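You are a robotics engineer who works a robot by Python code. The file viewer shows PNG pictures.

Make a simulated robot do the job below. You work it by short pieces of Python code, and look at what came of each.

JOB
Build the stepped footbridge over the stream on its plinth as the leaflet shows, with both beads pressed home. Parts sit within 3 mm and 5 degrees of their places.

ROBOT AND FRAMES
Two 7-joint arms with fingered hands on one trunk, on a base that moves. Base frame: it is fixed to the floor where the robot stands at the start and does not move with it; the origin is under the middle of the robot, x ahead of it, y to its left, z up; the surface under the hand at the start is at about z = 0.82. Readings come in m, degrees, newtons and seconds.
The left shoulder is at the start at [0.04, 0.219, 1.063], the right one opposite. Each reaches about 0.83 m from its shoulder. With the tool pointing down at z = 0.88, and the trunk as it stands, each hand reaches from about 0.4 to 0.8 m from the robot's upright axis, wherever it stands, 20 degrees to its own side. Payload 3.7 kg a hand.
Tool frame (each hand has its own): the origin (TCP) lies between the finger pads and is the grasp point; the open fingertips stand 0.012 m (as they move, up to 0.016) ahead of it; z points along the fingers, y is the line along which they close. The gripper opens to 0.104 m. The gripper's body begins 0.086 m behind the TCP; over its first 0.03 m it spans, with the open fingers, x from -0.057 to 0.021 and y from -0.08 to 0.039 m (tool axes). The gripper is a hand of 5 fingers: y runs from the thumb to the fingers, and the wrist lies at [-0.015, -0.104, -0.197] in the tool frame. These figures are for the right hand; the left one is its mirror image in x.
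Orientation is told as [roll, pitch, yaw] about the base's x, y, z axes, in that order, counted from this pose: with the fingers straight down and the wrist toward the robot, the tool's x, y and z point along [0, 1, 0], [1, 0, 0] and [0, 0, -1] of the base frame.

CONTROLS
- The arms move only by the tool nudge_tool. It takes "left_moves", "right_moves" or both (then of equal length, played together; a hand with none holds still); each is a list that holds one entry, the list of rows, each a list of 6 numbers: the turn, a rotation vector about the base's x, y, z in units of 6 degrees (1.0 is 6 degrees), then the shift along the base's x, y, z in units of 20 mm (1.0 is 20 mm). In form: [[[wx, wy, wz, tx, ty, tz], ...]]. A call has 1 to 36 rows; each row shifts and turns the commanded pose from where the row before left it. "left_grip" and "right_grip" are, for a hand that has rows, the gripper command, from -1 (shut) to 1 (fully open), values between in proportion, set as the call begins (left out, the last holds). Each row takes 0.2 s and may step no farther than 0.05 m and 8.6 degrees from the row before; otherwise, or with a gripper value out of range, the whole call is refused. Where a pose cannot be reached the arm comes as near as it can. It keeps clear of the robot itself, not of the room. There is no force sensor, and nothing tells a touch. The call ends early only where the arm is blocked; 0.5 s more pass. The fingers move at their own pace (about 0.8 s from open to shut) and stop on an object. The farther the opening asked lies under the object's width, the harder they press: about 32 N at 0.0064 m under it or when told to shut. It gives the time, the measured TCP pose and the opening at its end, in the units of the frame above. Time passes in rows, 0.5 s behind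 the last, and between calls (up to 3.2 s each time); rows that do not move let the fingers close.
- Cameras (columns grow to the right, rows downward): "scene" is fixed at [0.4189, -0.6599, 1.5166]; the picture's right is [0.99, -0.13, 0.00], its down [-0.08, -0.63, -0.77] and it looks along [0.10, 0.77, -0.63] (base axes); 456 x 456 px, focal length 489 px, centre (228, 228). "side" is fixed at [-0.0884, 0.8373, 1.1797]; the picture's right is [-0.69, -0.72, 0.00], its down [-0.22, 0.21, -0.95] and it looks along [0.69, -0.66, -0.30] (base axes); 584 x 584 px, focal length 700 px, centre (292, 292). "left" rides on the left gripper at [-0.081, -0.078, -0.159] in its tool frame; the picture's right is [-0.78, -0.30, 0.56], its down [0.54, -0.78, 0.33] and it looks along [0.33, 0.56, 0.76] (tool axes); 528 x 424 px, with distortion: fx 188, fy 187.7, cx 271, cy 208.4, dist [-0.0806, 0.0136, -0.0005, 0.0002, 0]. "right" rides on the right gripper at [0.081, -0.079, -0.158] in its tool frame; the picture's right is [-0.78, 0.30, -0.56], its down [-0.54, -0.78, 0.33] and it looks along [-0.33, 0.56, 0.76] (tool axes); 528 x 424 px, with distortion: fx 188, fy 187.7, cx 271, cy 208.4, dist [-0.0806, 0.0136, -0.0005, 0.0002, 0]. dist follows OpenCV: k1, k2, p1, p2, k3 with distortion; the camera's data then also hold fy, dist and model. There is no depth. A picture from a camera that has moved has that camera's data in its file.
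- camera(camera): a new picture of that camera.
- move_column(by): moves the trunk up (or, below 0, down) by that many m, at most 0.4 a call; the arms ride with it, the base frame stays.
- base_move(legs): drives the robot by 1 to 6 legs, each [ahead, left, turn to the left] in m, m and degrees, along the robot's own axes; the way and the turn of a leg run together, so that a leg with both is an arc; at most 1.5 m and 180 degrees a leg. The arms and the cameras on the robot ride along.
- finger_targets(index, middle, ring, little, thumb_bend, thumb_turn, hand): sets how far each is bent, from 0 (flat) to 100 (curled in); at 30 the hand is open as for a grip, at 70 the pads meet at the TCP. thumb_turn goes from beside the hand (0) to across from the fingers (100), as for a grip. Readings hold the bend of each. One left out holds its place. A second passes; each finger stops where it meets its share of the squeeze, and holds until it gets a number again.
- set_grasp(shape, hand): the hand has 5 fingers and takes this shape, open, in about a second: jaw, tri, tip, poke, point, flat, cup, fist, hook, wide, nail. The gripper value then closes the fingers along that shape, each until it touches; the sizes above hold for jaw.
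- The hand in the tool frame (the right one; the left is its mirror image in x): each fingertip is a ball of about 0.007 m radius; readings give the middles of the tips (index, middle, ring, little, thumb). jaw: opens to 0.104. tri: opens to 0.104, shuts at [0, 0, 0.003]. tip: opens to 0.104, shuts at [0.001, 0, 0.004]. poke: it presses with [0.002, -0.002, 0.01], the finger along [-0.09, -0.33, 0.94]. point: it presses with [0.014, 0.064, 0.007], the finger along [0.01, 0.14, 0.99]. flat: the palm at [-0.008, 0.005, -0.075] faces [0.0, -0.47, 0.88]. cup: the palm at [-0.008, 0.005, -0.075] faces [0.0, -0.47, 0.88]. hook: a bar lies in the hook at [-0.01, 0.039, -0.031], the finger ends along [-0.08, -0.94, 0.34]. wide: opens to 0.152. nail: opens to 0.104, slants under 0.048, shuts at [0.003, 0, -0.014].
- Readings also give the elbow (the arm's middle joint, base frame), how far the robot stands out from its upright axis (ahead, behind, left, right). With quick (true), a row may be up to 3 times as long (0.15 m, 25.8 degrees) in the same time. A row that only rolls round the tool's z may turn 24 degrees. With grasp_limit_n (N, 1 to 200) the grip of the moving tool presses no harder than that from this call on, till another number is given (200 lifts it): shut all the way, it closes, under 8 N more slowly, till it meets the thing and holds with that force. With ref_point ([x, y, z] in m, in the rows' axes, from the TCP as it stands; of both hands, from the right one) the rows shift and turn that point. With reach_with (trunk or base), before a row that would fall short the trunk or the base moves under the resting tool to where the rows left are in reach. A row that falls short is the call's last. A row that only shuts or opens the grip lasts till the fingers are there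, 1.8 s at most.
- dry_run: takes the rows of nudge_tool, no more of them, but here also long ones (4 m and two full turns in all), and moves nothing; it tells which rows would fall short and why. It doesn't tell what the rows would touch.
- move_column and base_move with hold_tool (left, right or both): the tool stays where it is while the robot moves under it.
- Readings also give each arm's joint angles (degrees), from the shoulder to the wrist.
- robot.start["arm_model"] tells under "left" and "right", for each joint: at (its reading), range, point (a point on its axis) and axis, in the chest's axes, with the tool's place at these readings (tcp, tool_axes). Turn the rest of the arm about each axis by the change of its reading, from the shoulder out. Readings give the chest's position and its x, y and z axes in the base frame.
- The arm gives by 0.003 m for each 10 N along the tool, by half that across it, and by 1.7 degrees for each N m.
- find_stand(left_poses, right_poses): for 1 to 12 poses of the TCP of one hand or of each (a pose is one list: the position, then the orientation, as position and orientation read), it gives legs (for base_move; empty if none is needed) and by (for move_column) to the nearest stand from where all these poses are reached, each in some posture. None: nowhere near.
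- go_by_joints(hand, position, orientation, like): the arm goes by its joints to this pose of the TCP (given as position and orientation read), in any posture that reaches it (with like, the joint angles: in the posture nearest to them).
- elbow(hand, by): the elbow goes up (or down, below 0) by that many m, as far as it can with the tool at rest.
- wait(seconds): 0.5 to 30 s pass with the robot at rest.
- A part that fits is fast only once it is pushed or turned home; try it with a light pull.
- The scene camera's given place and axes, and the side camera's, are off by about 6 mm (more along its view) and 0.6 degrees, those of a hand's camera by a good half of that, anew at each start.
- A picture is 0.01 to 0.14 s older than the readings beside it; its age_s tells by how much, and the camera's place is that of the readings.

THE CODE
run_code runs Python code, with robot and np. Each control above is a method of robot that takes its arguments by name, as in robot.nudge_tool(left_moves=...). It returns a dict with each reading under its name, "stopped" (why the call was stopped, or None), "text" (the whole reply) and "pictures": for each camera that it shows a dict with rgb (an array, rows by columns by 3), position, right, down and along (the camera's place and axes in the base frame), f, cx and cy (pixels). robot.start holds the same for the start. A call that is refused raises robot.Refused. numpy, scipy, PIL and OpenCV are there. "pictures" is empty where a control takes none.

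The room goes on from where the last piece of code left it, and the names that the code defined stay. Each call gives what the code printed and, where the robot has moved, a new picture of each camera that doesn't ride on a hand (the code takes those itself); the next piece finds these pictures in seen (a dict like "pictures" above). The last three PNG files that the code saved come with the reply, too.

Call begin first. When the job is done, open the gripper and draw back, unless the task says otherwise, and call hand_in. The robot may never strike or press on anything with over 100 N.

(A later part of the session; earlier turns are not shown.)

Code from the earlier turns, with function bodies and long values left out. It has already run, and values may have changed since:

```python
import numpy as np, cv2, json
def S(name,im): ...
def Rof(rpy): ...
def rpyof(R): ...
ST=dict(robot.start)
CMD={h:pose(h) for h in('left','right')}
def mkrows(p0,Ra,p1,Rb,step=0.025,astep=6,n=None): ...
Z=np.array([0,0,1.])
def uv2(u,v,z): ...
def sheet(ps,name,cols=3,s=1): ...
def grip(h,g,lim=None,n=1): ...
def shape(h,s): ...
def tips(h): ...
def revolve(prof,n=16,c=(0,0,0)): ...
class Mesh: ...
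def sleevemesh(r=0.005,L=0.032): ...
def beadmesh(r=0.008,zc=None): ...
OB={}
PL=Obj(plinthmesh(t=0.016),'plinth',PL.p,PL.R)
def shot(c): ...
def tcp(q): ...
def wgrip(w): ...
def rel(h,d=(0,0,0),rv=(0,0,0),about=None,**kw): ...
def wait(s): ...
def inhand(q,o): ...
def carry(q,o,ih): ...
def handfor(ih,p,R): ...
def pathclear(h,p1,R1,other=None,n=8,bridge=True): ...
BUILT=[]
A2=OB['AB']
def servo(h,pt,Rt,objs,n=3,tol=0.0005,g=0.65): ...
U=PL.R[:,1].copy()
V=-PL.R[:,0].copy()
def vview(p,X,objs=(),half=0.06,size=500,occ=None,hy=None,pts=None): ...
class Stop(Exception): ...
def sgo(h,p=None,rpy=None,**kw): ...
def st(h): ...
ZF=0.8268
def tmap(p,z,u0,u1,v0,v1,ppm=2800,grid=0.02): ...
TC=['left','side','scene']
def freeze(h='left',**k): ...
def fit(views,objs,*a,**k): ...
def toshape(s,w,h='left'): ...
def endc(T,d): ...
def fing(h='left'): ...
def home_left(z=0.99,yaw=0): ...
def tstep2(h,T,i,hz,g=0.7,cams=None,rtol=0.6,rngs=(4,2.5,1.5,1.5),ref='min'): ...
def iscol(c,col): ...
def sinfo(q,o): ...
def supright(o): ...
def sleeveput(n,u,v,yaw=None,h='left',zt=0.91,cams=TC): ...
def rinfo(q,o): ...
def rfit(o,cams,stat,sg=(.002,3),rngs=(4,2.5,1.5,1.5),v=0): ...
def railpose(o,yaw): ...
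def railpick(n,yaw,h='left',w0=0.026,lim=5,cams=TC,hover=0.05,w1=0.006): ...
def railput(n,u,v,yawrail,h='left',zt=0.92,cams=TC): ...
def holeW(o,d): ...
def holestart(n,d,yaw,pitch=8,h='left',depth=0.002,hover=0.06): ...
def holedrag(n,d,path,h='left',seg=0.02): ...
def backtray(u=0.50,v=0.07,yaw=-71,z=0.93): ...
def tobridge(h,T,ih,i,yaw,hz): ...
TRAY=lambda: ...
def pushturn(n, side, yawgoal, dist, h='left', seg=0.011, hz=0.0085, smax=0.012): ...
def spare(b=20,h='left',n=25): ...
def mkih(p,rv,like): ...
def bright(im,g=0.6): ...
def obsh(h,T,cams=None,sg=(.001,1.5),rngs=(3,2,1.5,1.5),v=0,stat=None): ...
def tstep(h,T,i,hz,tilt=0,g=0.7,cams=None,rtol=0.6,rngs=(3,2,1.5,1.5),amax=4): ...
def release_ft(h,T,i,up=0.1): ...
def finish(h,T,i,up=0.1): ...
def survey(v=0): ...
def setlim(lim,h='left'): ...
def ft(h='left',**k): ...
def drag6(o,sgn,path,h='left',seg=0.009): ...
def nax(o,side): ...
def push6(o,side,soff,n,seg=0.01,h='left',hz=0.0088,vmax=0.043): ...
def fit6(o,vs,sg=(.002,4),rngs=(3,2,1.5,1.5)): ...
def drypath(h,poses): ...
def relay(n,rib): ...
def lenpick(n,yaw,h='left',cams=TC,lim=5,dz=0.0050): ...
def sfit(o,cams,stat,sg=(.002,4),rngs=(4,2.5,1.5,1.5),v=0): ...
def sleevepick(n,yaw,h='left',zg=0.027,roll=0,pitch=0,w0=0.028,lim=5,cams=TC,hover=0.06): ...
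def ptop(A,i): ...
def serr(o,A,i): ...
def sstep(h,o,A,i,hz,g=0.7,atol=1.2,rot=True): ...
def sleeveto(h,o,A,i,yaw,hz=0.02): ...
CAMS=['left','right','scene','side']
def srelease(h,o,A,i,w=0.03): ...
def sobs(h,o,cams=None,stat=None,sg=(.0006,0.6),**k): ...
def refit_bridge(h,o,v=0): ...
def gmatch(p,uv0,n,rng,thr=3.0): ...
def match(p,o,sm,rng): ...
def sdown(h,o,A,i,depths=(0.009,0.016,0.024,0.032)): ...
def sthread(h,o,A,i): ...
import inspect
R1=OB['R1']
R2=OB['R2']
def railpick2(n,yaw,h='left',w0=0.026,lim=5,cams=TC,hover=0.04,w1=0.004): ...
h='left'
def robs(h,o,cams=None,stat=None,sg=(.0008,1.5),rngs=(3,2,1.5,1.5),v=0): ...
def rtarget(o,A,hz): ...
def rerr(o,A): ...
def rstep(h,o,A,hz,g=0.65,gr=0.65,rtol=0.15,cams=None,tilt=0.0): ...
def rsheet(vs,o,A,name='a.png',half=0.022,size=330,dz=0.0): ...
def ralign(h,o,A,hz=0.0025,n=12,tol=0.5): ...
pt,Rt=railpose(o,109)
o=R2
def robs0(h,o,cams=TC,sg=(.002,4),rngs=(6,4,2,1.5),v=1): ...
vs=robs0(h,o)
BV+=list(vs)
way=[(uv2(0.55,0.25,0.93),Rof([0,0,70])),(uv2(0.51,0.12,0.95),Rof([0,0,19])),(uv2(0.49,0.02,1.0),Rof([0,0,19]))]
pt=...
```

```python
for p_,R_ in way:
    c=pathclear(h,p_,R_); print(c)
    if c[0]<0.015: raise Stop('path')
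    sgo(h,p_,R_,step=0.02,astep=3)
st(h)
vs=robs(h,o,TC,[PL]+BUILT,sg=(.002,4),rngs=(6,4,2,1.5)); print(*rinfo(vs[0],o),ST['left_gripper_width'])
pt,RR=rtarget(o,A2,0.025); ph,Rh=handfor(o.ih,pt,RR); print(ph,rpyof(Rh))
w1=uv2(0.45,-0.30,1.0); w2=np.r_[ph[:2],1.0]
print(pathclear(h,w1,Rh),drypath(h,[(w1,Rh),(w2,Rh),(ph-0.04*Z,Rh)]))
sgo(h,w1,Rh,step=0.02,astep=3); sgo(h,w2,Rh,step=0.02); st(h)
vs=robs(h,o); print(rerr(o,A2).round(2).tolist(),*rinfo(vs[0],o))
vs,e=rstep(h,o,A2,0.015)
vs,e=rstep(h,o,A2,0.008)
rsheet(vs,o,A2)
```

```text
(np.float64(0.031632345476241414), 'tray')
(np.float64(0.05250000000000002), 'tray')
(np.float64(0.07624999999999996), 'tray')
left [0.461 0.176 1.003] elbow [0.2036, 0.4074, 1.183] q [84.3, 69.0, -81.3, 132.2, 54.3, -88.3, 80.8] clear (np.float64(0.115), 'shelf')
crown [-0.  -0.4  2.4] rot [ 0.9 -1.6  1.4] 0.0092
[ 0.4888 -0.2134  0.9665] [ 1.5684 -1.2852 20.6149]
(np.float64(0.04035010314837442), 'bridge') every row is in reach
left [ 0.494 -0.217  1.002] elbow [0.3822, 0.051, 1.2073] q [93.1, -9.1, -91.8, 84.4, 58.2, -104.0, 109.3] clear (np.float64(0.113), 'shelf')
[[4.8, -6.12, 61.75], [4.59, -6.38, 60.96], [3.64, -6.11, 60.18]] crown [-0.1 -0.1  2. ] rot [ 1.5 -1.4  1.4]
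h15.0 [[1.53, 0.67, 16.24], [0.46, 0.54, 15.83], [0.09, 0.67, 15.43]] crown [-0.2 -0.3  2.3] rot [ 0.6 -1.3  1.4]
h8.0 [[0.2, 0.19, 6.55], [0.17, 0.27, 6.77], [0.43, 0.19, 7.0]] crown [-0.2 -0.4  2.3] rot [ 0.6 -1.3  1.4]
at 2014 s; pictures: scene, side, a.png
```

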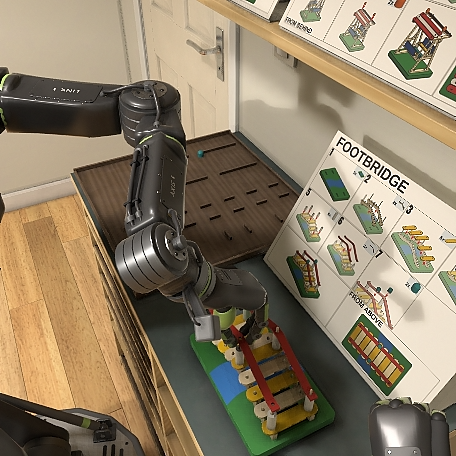

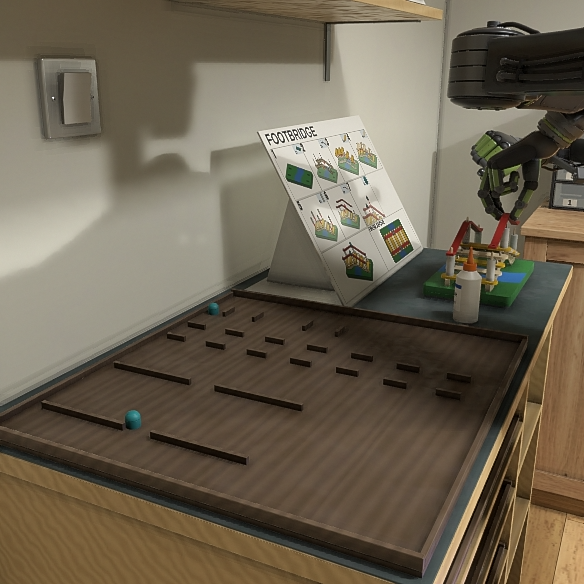

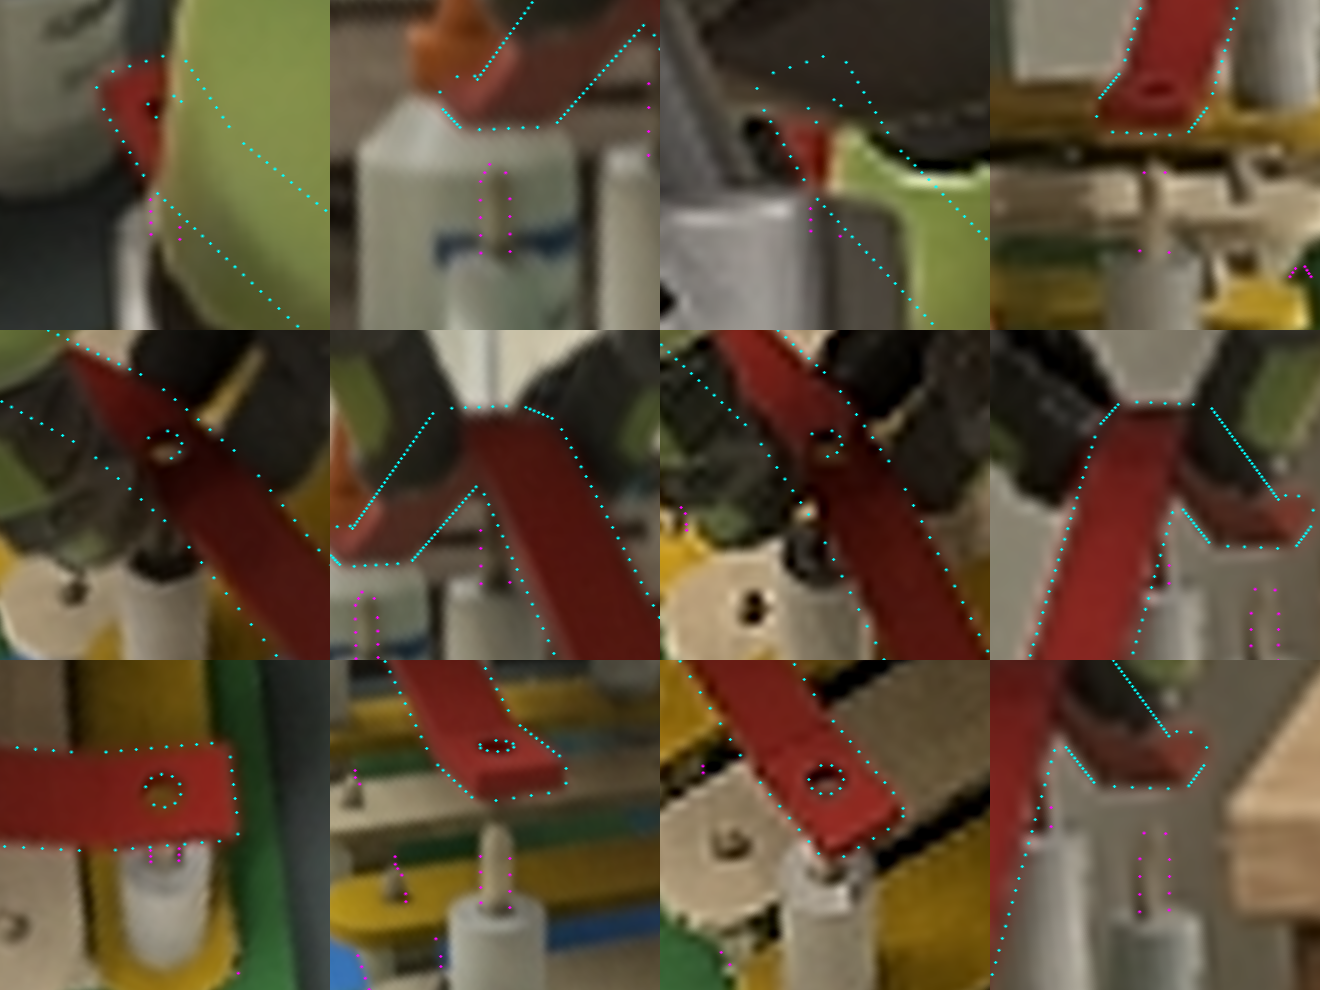

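```python
vs,e,ok=ralign(h,o,A2); print(ok)
if ok:
    vs,e=rstep(h,o,A2,-0.003,g=0.5,rtol=5)
print(ST['left_gripper_width'],(tips(h)[[0,1,4]]*1000).round(1).tolist())
rsheet(vs,o,A2,half=0.016)
```

```text
h2.5 [[0.57, 0.07, 3.14], [0.77, 0.14, 3.35], [1.11, 0.07, 3.56]] crown [-0.2 -0.3  2.2] rot [ 0.8 -1.3  1.4]
h2.5 [[-0.06, -0.37, 2.49], [0.3, -0.27, 2.79], [0.53, -0.36, 3.09]] crown [-0.3 -0.2  2.3] rot [ 1.  -1.2  1.3]
h2.5 [[-1.0, -0.21, 0.8], [-0.88, -0.07, 1.23], [-0.65, -0.21, 1.66]] crown [-0.2 -0.2  2.4] rot [ 0.8 -1.3  1.4]
h2.5 [[-0.18, -0.48, 2.11], [-0.12, -0.36, 2.45], [0.08, -0.47, 2.79]] crown [-0.3 -0.2  2.5] rot [ 0.8 -1.3  1.3]
h2.5 [[0.59, 0.97, 3.44], [0.43, 0.8, 2.92], [0.79, 0.98, 2.41]] crown [-0.2 -0.3  2.4] rot [ 0.7 -1.4  1.4]
h2.5 [[-0.48, 0.79, 3.68], [-0.14, 0.69, 3.37], [-0.36, 0.79, 3.05]] crown [-0.2 -0.4  2.2] rot [ 0.8 -1.3  1.4]
h2.5 [[-0.38, -0.0, 2.5], [-0.13, -0.09, 2.24], [0.14, 0.0, 1.97]] crown [-0.2 -0.3  2.3] rot [ 0.6 -1.2  1.4]
True
h-3.0 [[0.06, -0.36, -2.41], [0.1, -0.42, -2.57], [-0.15, -0.36, -2.74]] crown [-0.1 -0.1  2.4] rot [ 1.1 -1.2  1.5]
0.0093 [[-9.7, 12.2, 4.2], [9.0, 13.0, 4.1], [0.2, -10.2, 3.5]]
at 2019 s; pictures: scene, side, a.png
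```

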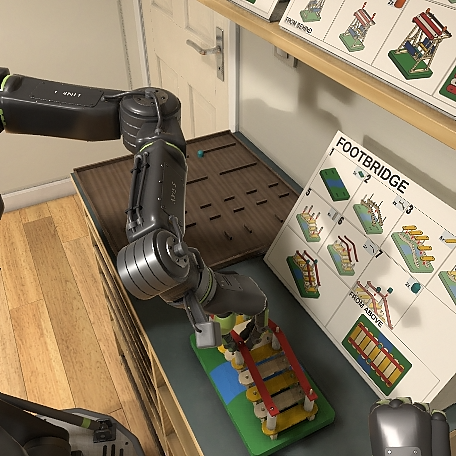

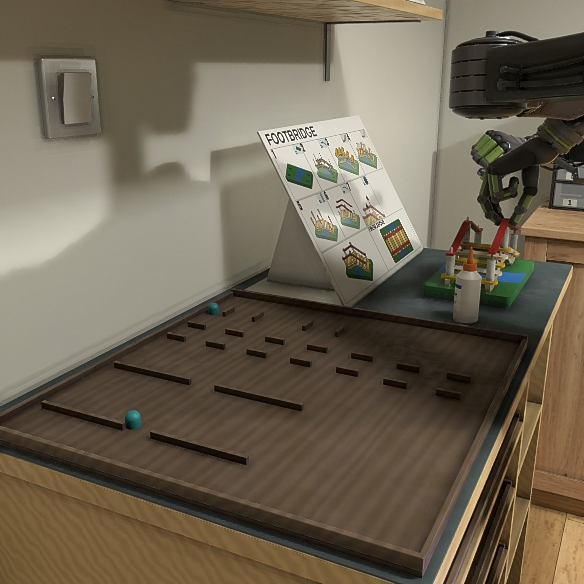

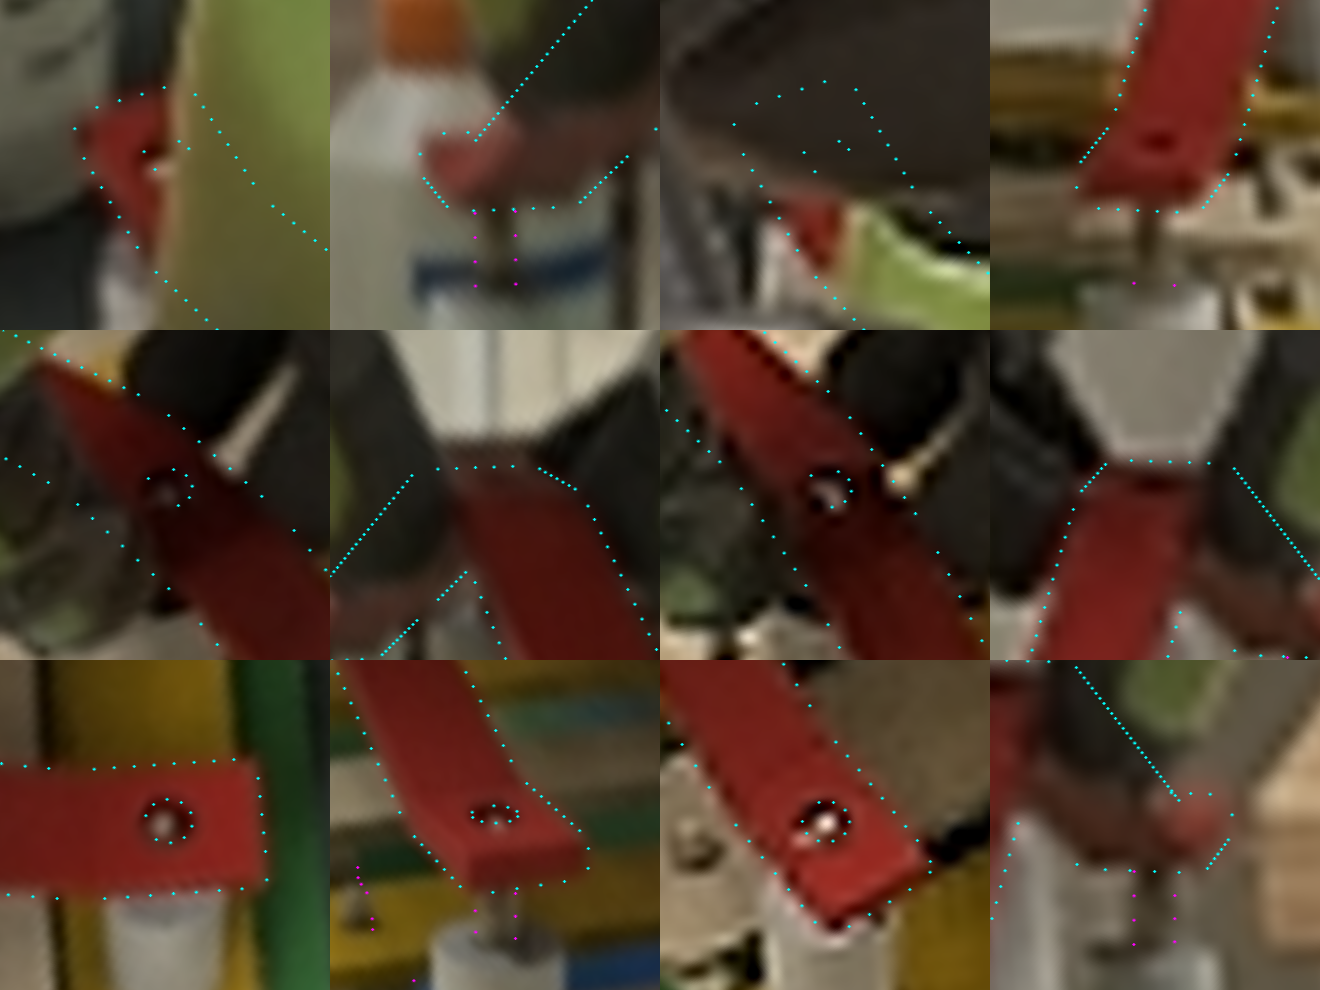

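```python
vs,e=rstep(h,o,A2,-0.006,g=0.5,gr=0.5,rtol=0.2)
if e[:,2].max()<-3.5:
    vs,e=rstep(h,o,A2,-0.0095,g=0.5,gr=0.5,rtol=0.2)
    if e[:,2].max()<-6.5:
        grip(h,wgrip(0.024),lim=200); wait(0.5)
        rel(h,(0,0,0.015),step=0.007,v=False); rel(h,(0,0,0.99-CMD[h][0][2]),step=0.015,v=False)
        o.p,o.R=rtarget(o,A2,-0.0126); o.R=o.R.copy()
        vs=rfit(o,CAMS,[PL]+BUILT,sg=(.002,1.5)); print(rerr(o,A2).round(2).tolist())
rsheet(vs,o,A2,half=0.018,dz=-0.008)
```

```text
h-6.0 [[-0.09, -0.13, -5.67], [-0.01, -0.19, -5.86], [0.06, -0.13, -6.04]] crown [-0.4 -0.2  2.6] rot [ 0.8 -1.2  1.4]
h-9.5 [[0.24, -0.51, -9.53], [0.37, -0.52, -9.56], [0.09, -0.51, -9.6]] crown [-0.1  0.2  2.9] rot [ 1.2 -1.4  1.6]
[[0.66, -0.43, -12.81], [0.13, -0.43, -12.82], [-0.07, -0.43, -12.82]]
at 2024 s; pictures: scene, side, a.png
```

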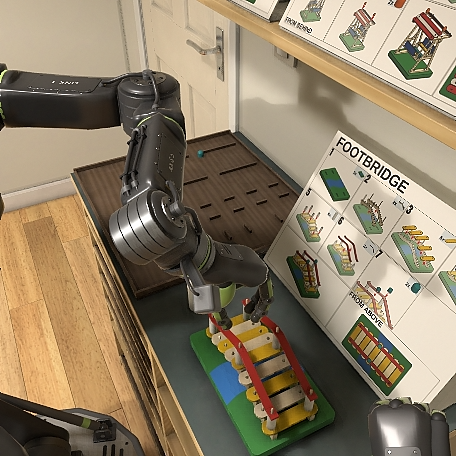

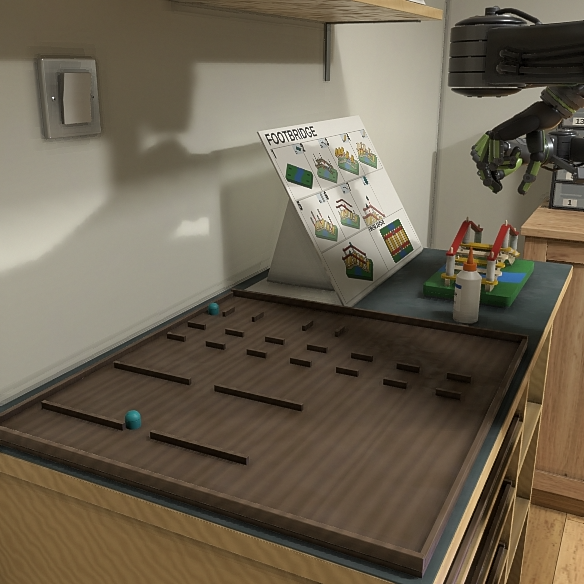

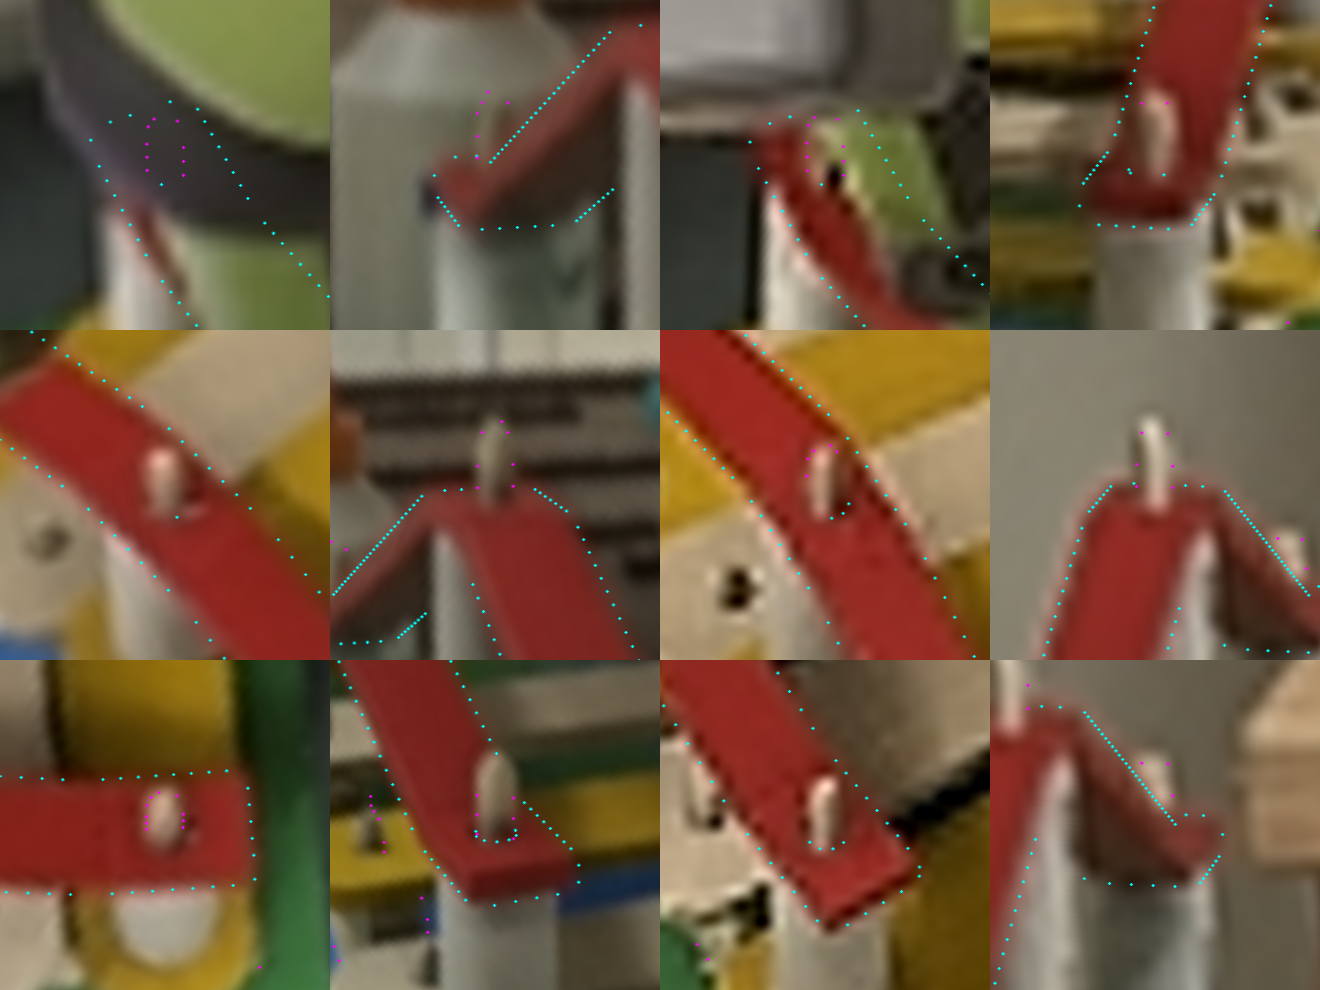

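```python
BUILT.append(R2)
sgo('left',uv2(0.46,-0.25,1.0),(0,0,10)); 
ql=shot('left'); qs=shot('scene'); qr=shot('right')
sheet([ql,qr],'a.png',cols=2,s=1.8)
im=qs['rgb'][190:400,280:456]; S('b.png',cv2.resize(np.asarray(im).astype(np.uint8),None,fx=5,fy=5,interpolation=cv2.INTER_CUBIC))
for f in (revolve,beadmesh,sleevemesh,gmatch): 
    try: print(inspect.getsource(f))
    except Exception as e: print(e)
B1=OB['B1'];B2=OB['B2']; print(vars(B1).keys(),B1.col,B1.p,B2.p)
```

```text
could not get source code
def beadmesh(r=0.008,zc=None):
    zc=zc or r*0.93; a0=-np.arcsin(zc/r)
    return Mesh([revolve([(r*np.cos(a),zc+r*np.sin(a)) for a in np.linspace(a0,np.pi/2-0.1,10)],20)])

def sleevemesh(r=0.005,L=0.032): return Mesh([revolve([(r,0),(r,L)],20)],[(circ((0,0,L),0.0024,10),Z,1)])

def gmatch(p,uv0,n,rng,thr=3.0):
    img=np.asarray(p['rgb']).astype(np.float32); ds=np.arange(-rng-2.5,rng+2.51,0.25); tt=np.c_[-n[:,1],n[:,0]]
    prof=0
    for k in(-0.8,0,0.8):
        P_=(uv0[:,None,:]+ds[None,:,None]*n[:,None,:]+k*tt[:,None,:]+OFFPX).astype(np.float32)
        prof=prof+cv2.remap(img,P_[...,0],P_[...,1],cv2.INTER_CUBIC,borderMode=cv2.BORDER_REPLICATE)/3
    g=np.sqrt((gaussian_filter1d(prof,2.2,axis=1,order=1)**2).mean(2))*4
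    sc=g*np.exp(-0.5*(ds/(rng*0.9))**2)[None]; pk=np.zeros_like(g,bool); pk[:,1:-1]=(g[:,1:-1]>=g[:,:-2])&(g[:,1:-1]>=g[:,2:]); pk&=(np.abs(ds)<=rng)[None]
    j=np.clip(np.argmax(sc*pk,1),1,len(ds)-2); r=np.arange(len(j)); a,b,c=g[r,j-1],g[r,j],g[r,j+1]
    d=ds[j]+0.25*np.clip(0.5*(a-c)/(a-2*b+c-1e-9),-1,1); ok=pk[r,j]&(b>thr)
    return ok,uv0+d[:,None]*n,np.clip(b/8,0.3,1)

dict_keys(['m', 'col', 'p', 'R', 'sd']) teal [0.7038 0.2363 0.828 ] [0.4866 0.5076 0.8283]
at 2025 s; pictures: scene, side, a.png, b.png
```

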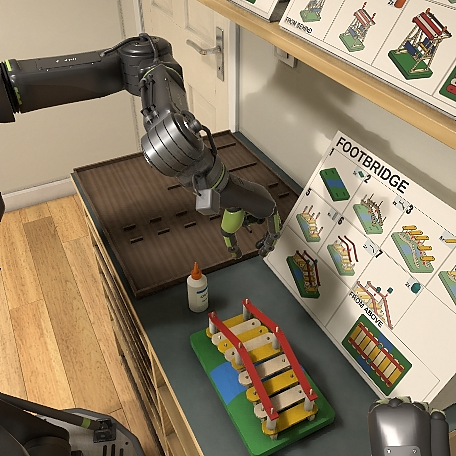

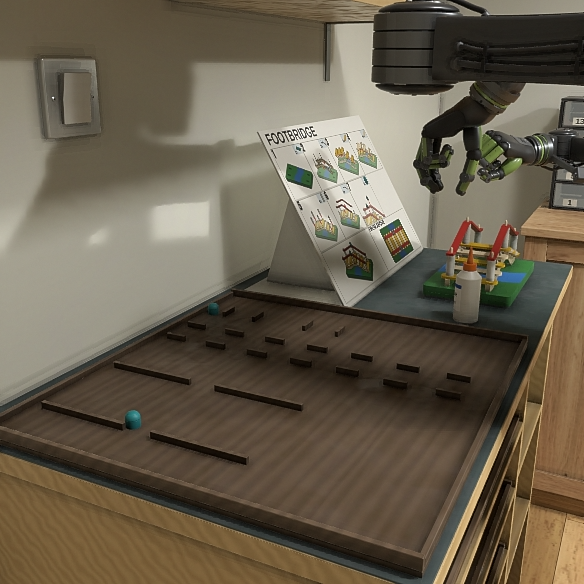

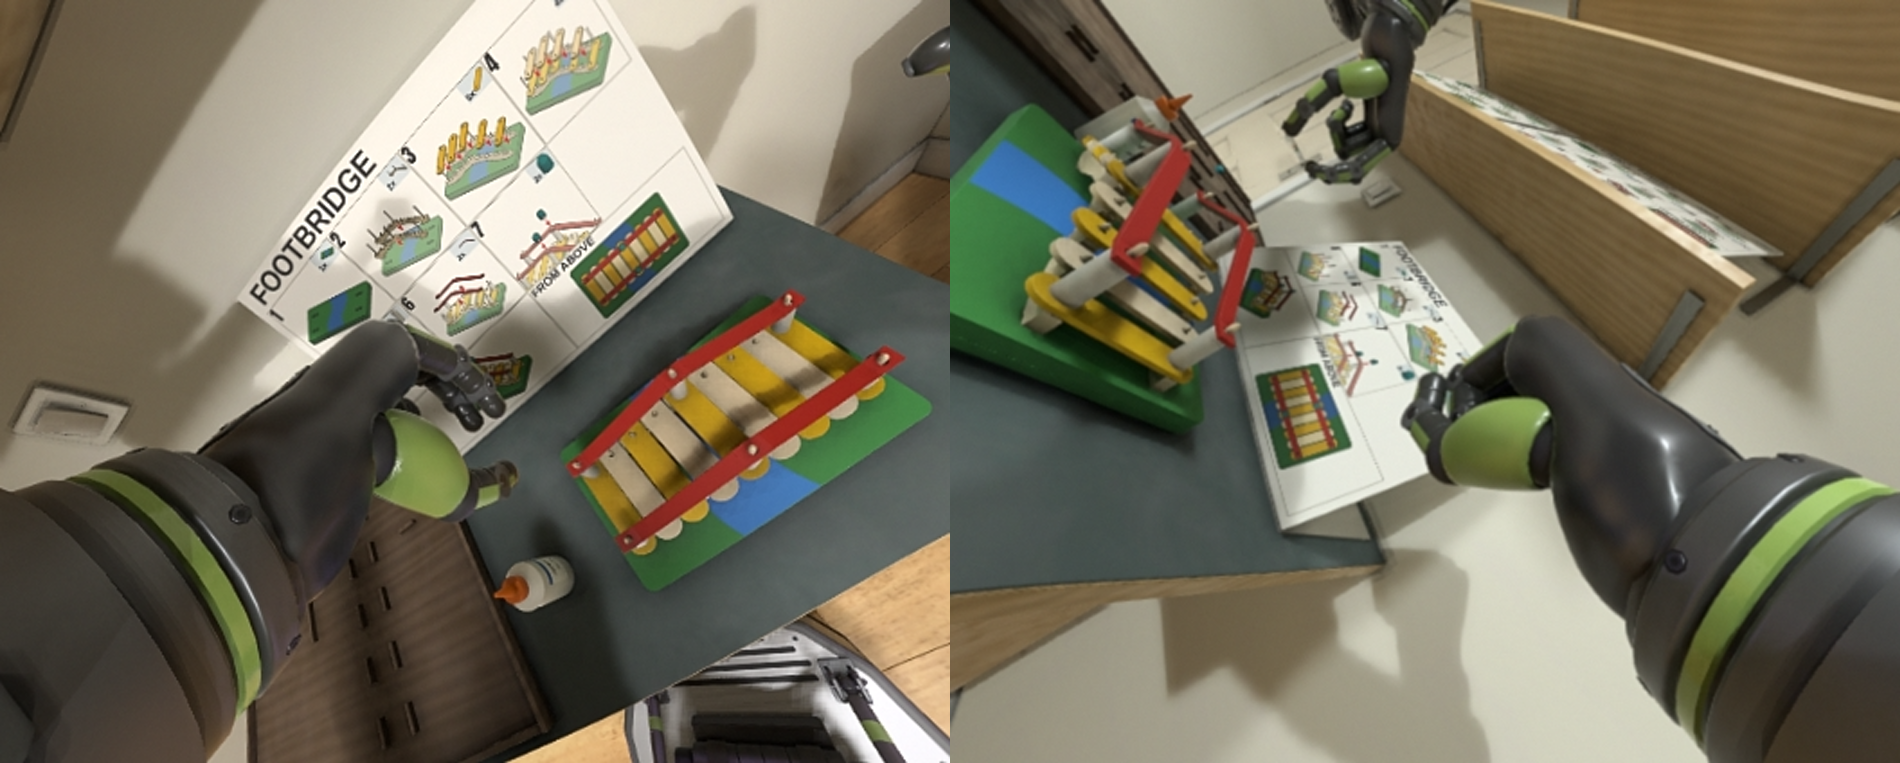

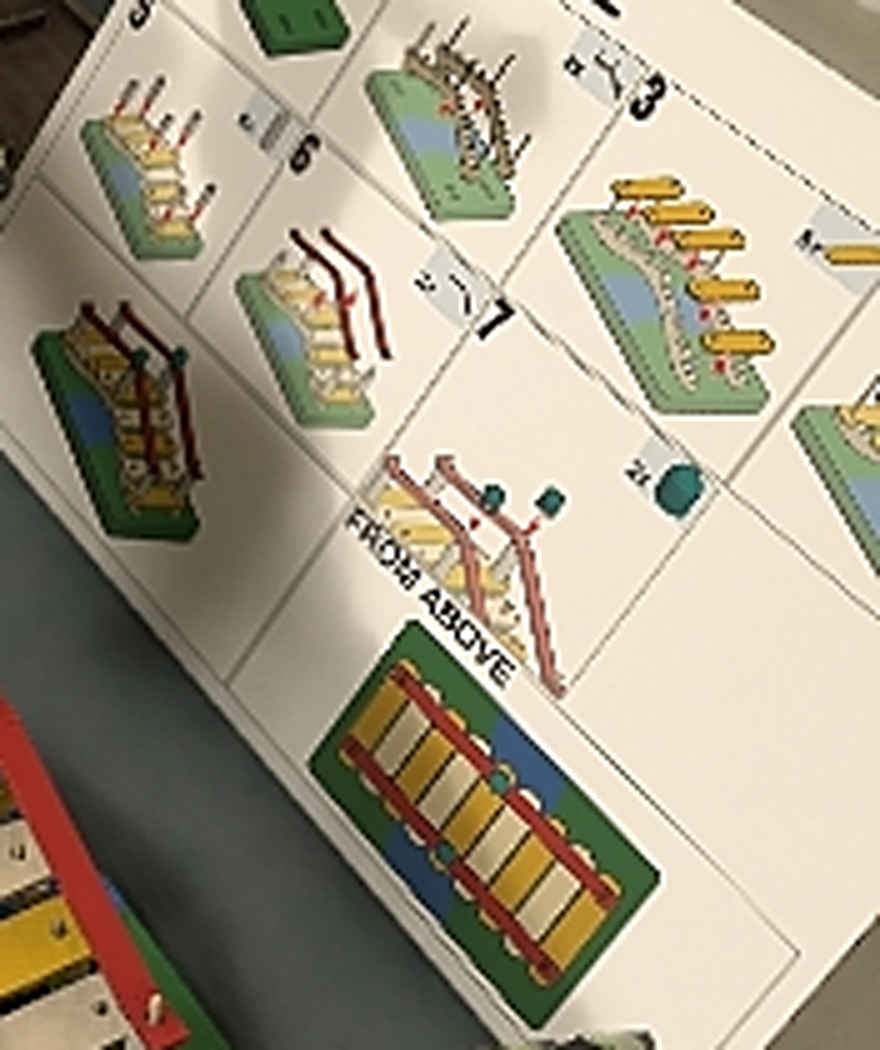

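```python
sgo('left',uv2(0.49,0.03,0.99),(0,0,10)); sgo('left',uv2(0.57,0.30,0.93),(0,0,19)); 
sgo('left',uv2(0.625,0.345,0.885),(0,0,19)); st(h)
vs=[shot(c) for c in TC]
allv=[BV[0],BV[3],vs[0],vs[1],vs[2]]
ims=[]
for q in allv:
    im=vview(q,B2.p+0.008*Z,[],half=0.02,size=480,occ=[])
    for k in range(-20,21,5):
        x=int(240+k*12); cv2.line(im,(x,0),(x,8),(255,255,0),1); cv2.line(im,(0,x),(8,x),(255,255,0),1)
    ims.append(im); d=B2.p-q['position']; print(np.linalg.norm(d).round(3),np.degrees(np.arcsin(-d[2]/np.linalg.norm(d))).round(1))
sheet(ims,'a.png',cols=3)
```

```text
left [0.482 0.526 0.887] elbow [0.1107, 0.4345, 1.1798] q [74.3, 86.6, -94.1, 76.4, 85.0, -34.2, 13.5] clear (np.float64(0.007), 'tray')
0.211 70.7
0.258 74.2
0.244 65.4
0.75 28.0
1.355 30.5
at 2034 s; pictures: scene, side, a.png
```

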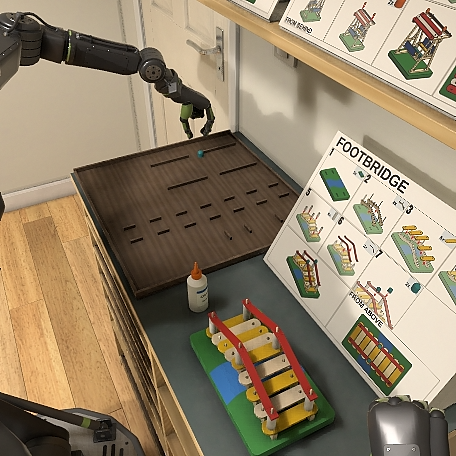

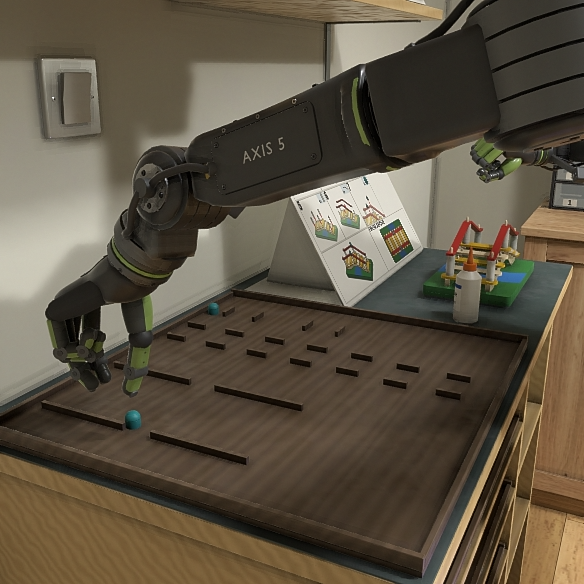

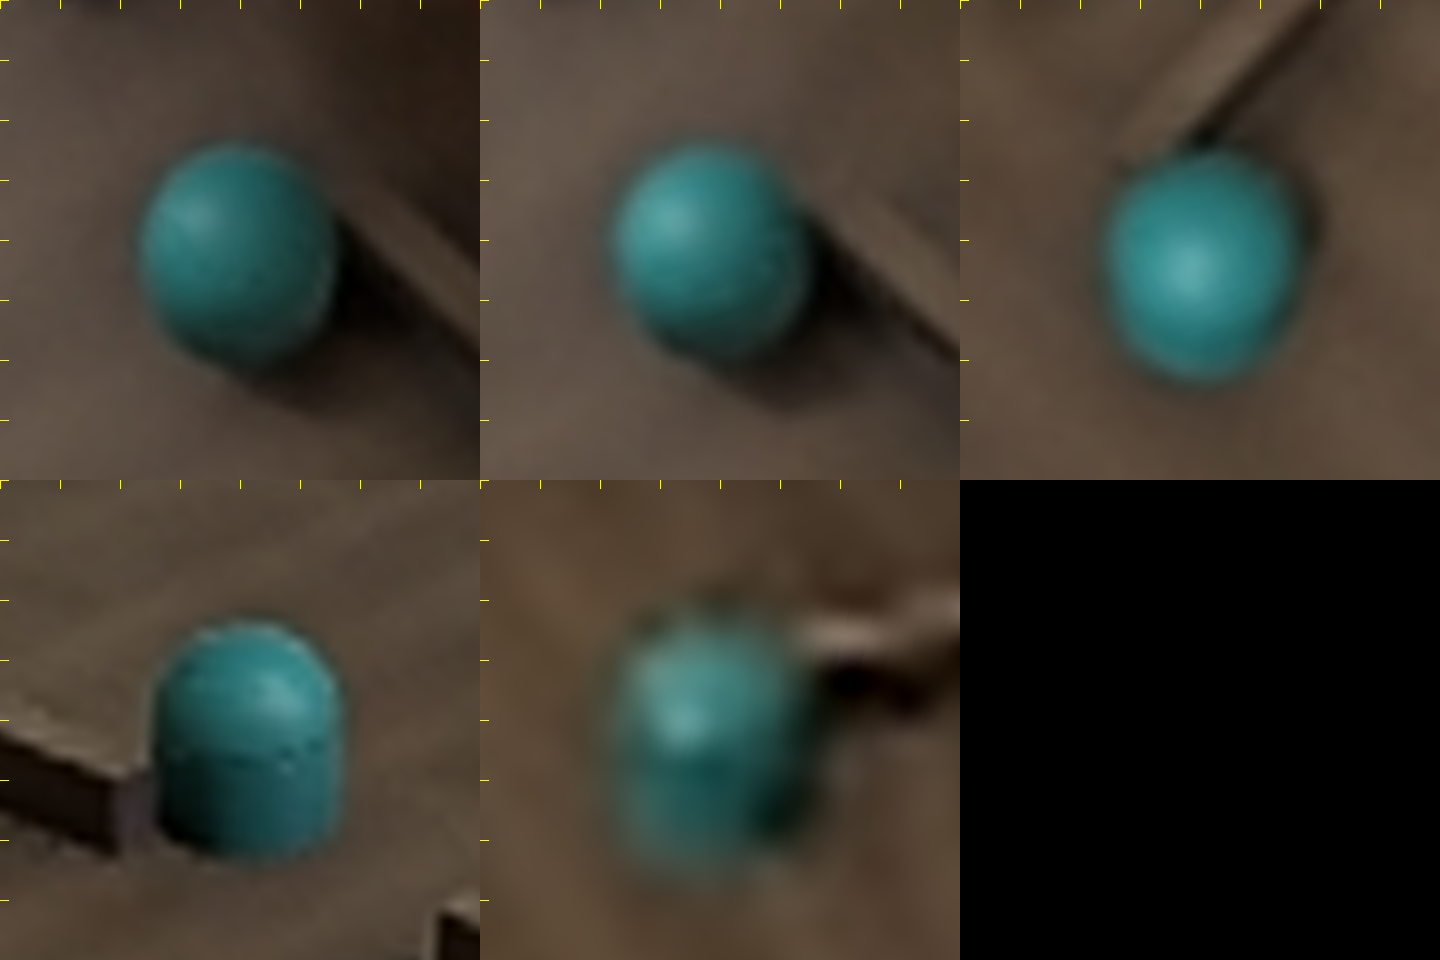

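```python
def beadmesh2(r=0.008,hc=0.009):
    return Mesh([revolve([(r,0)]+[(r*np.cos(a),hc+r*np.sin(a)) for a in np.linspace(0,np.pi/2-0.12,8)],24)])
for r_,hc in ((0.008,0.008),(0.008,0.009),(0.008,0.010),(0.0075,0.009),(0.0085,0.009)):
    B2.m=beadmesh2(r_,hc); B2.p[2]=ZF; B2.R=np.eye(3); print(r_,hc,end='')
    fit([dict(q) for q in allv],[B2],{B2:[.002,.002,.00001,.001,.001,.001]},v=1,rngs=(3,2,1.5)); print('   ',B2.p@U,B2.p@V)
```

```text
0.008 0.008 fit 0t:21/27(0.22) 1t:25/28(0.12) 2t:29/29(0.16) 3t:30/30(0.15) 4t:32/32(0.23)
    0.6264208864199509 0.3187292826537066
0.008 0.009 fit 0t:22/28(0.15) 1t:27/29(0.13) 2t:34/34(0.21) 3t:33/33(0.15) 4t:30/30(0.20)
    0.6265119765653719 0.3185948278670529
0.008 0.01 fit 0t:25/32(0.13) 1t:30/32(0.11) 2t:28/28(0.32) 3t:32/32(0.40) 4t:28/28(0.34)
    0.6264609286020253 0.31865966603987633
0.0075 0.009 fit 0t:24/27(0.36) 1t:25/27(0.29) 2t:27/27(0.18) 3t:31/31(0.36) 4t:31/31(0.20)
    0.6262122191060723 0.31881309398642516
0.0085 0.009 fit 0t:24/28(0.33) 1t:27/31(0.42) 2t:28/30(0.59) 3t:31/31(0.58) 4t:28/28(0.25)
    0.6264357580949637 0.3185099920516851
at 2034 s; pictures: none, as the robot has not moved
```

```python
for B in (B1,B2): B.m=beadmesh2(0.008,0.0085); B.p[2]=ZF; B.R=np.eye(3)
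vv=[dict(q) for q in allv]; fit(vv,[B2],{B2:[.002,.002,.00001,.001,.001,.001]},v=1,rngs=(3,2,1.5)); print(B2.p@U,B2.p@V)
sheet([tmap(vv[k],ZF+0.008,0.57,0.69,0.27,0.39,ppm=5000,grid=0.01) for k in (1,2,3)],'a.png',cols=3)
```

```text
fit 0t:23/29(0.19) 1t:26/29(0.12) 2t:30/30(0.14) 3t:31/31(0.17) 4t:29/29(0.25)
0.6264875426837191 0.31859197740532236
at 2034 s; pictures: a.png
```

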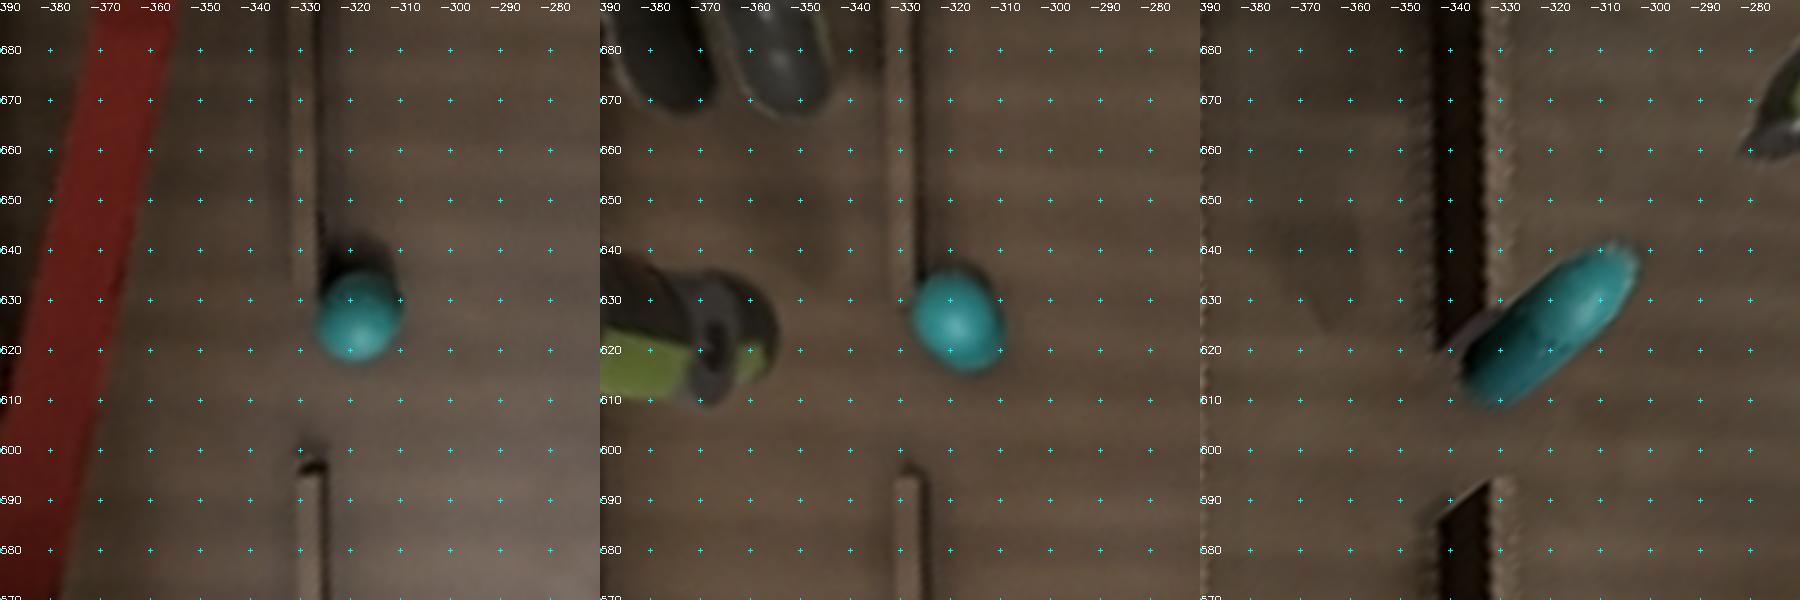

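```python
def bfit(o,cams,stat,sg=(.002,4),rngs=(4,2.5,1.5,1.5),v=0):
    vs=[shot(c) for c in cams]
    fit(vs,[o]+list(stat),{o:[sg[0]]*3+[sg[1],sg[1],0.001]},v=v,rngs=rngs); return vs
def binfo(q,o):
    ih=inhand(q,o); ax=ih[1][:,2]; c=ih[0]+ax*0.0085
    return 'centre',(c*1000).round(1),'axis deg',np.degrees(ax[:2]).round(1)
def tipdots(q,h='left'):
    t,R=tcp(q); return t+tips(h)[[0,1,4]]@R.T
def ballview(q,X,objs,P,half=0.03,size=500,occ=[]):
    im=vview(q,X,objs,half=half,size=size,occ=occ); C=q['position']; d=np.array(X)-C; D=np.linalg.norm(d); d/=D
    ex=np.cross(d,Z) if abs(d[2])<0.97 else -V; ex=ex-d*(ex@d); ex/=np.linalg.norm(ex); ey=np.cross(d,ex); ppm=size/2/half
    for p_ in P:
        r_=p_-C; s=D/(r_@d); r_=r_*s; cv2.circle(im,(int((r_@ex+half)*ppm*8),int((r_@ey+half)*ppm*8)),int(0.007*s*ppm*8),(255,255,0),1,cv2.LINE_AA,3)
    return im
o=B2; h='left'; shape(h,'jaw'); toshape('tri',0.028,h)
BC=np.array([0,0.0004,0.004]); Rt=Rof([0,0,-26]); f=lambda zg=0.0082: o.p+zg*Z-Rt@BC
sgo(h,f()+0.05*Z,Rt,astep=5); st(h); sgo(h,f()+0.022*Z,Rt,step=0.012)
vs=[shot(c) for c in TC]; fit(vs,[o],{o:[.001,.001,.00001,.001,.001,.001]},v=1,rngs=(4,2.5,1.5)); pt=f()
q=servo(h,pt+0.022*Z,Rt,[o],2,0.0007); rel(h,(0,0,-0.017),step=0.007,v=False); q=servo(h,pt+0.004*Z,Rt,[o],3,0.0007)
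vs=[q]+[shot(c) for c in TC[1:]]; fit(vs,[o],v=1); P=tipdots(vs[0]); print((P[:,2]-ZF)*1000, ST['left_position'],tcp(vs[0])[0])
sheet([ballview(x,o.p+0.01*Z,[o],P,half=0.04,size=600) for x in vs],'a.png',cols=3)
```

```text
left [0.492 0.502 0.891] elbow [0.1506, 0.4244, 1.164] q [68.7, 77.9, -84.6, 54.3, 130.4, -54.9, -66.4] clear (np.float64(0.011), 'tray')
 fit 0t:27/31(0.41) 1t:31/31(0.21) 2t:29/29(0.22)
  servo 2 err mm [ 0.06 -0.23  0.4 ] deg [ 0.04 -0.    0.22] sd [0.76 0.31 1.23]
  servo 0 err mm [-0.69 -0.41 -0.59] deg [-0.04  0.02  0.22] sd [0.75 0.27 1.14]
 fit 0t:31/32(0.23) 2t:29/29(0.21)
[14.024  13.9346 15.1412] [0.4865, 0.5088, 0.8418] [0.4865 0.5076 0.8446]
at 2044 s; pictures: scene, side, a.png
```

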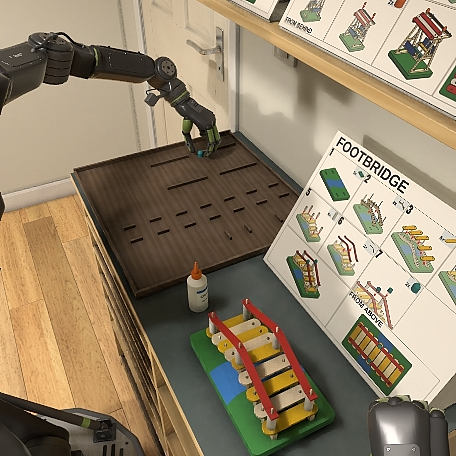

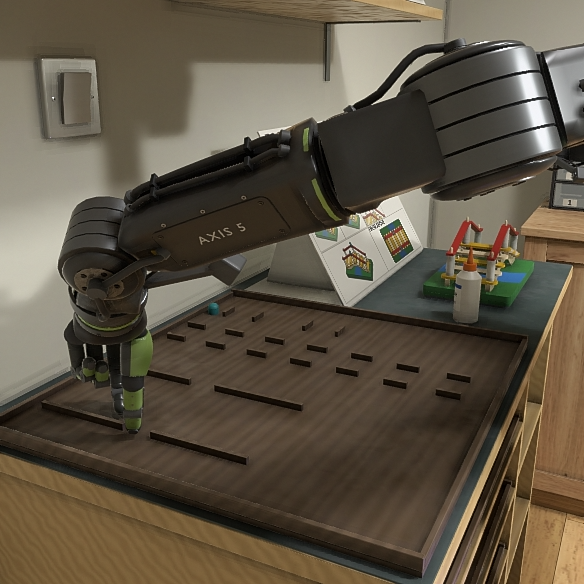

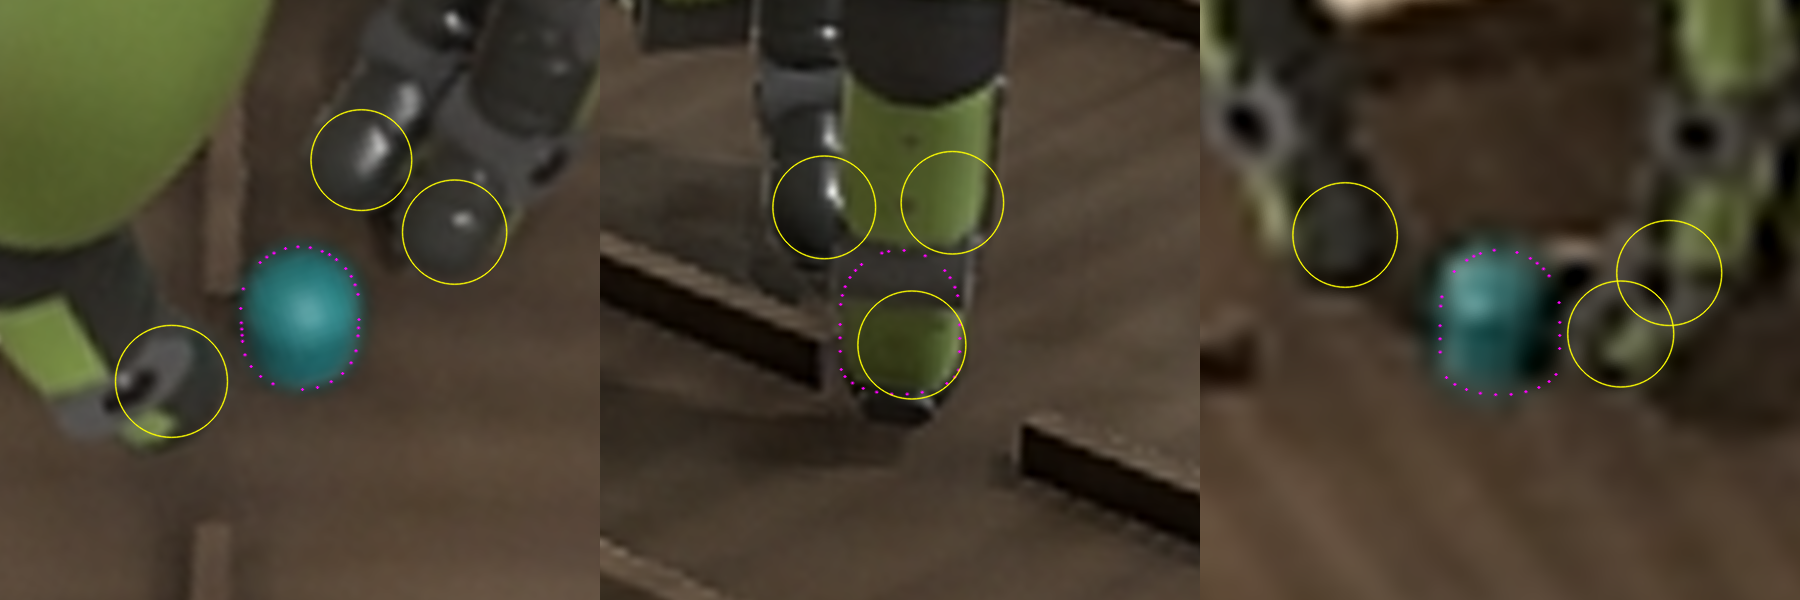

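```python
rel(h,(-0.0003,0,-0.0032),v=True)
vs=[shot(c) for c in TC]; vs[0]['sig']=(0.0015,0.25); t0=tcp(vs[0])[0].copy(); fit(vs,[o],v=1); P=tipdots(vs[0]); print((P[:,2]-ZF)*1000, ST['left_position'],t0,tcp(vs[0])[0]); print(*binfo(vs[0],o))
sheet([ballview(x,o.p+0.01*Z,[o],P,half=0.04,size=600) for x in vs],'a.png',cols=3)
```

```text
left p [0.4877 0.5087 0.8401] err mm [ 6.  -3.   3.2] rpy [0.0, 0.0, -26.2] aerr [ 0.   0.  -0.2] w 0.0284
 fit 0t:30/32(0.18) 2t:29/29(0.26)
[ 9.6621  9.5646 10.786 ] [0.4877, 0.5087, 0.8401] [0.4878 0.5083 0.8394] [0.4876 0.5075 0.8403]
centre [-0.6 -0.5  5. ] axis deg [ 0. -0.]
at 2044 s; pictures: scene, side, a.png
```

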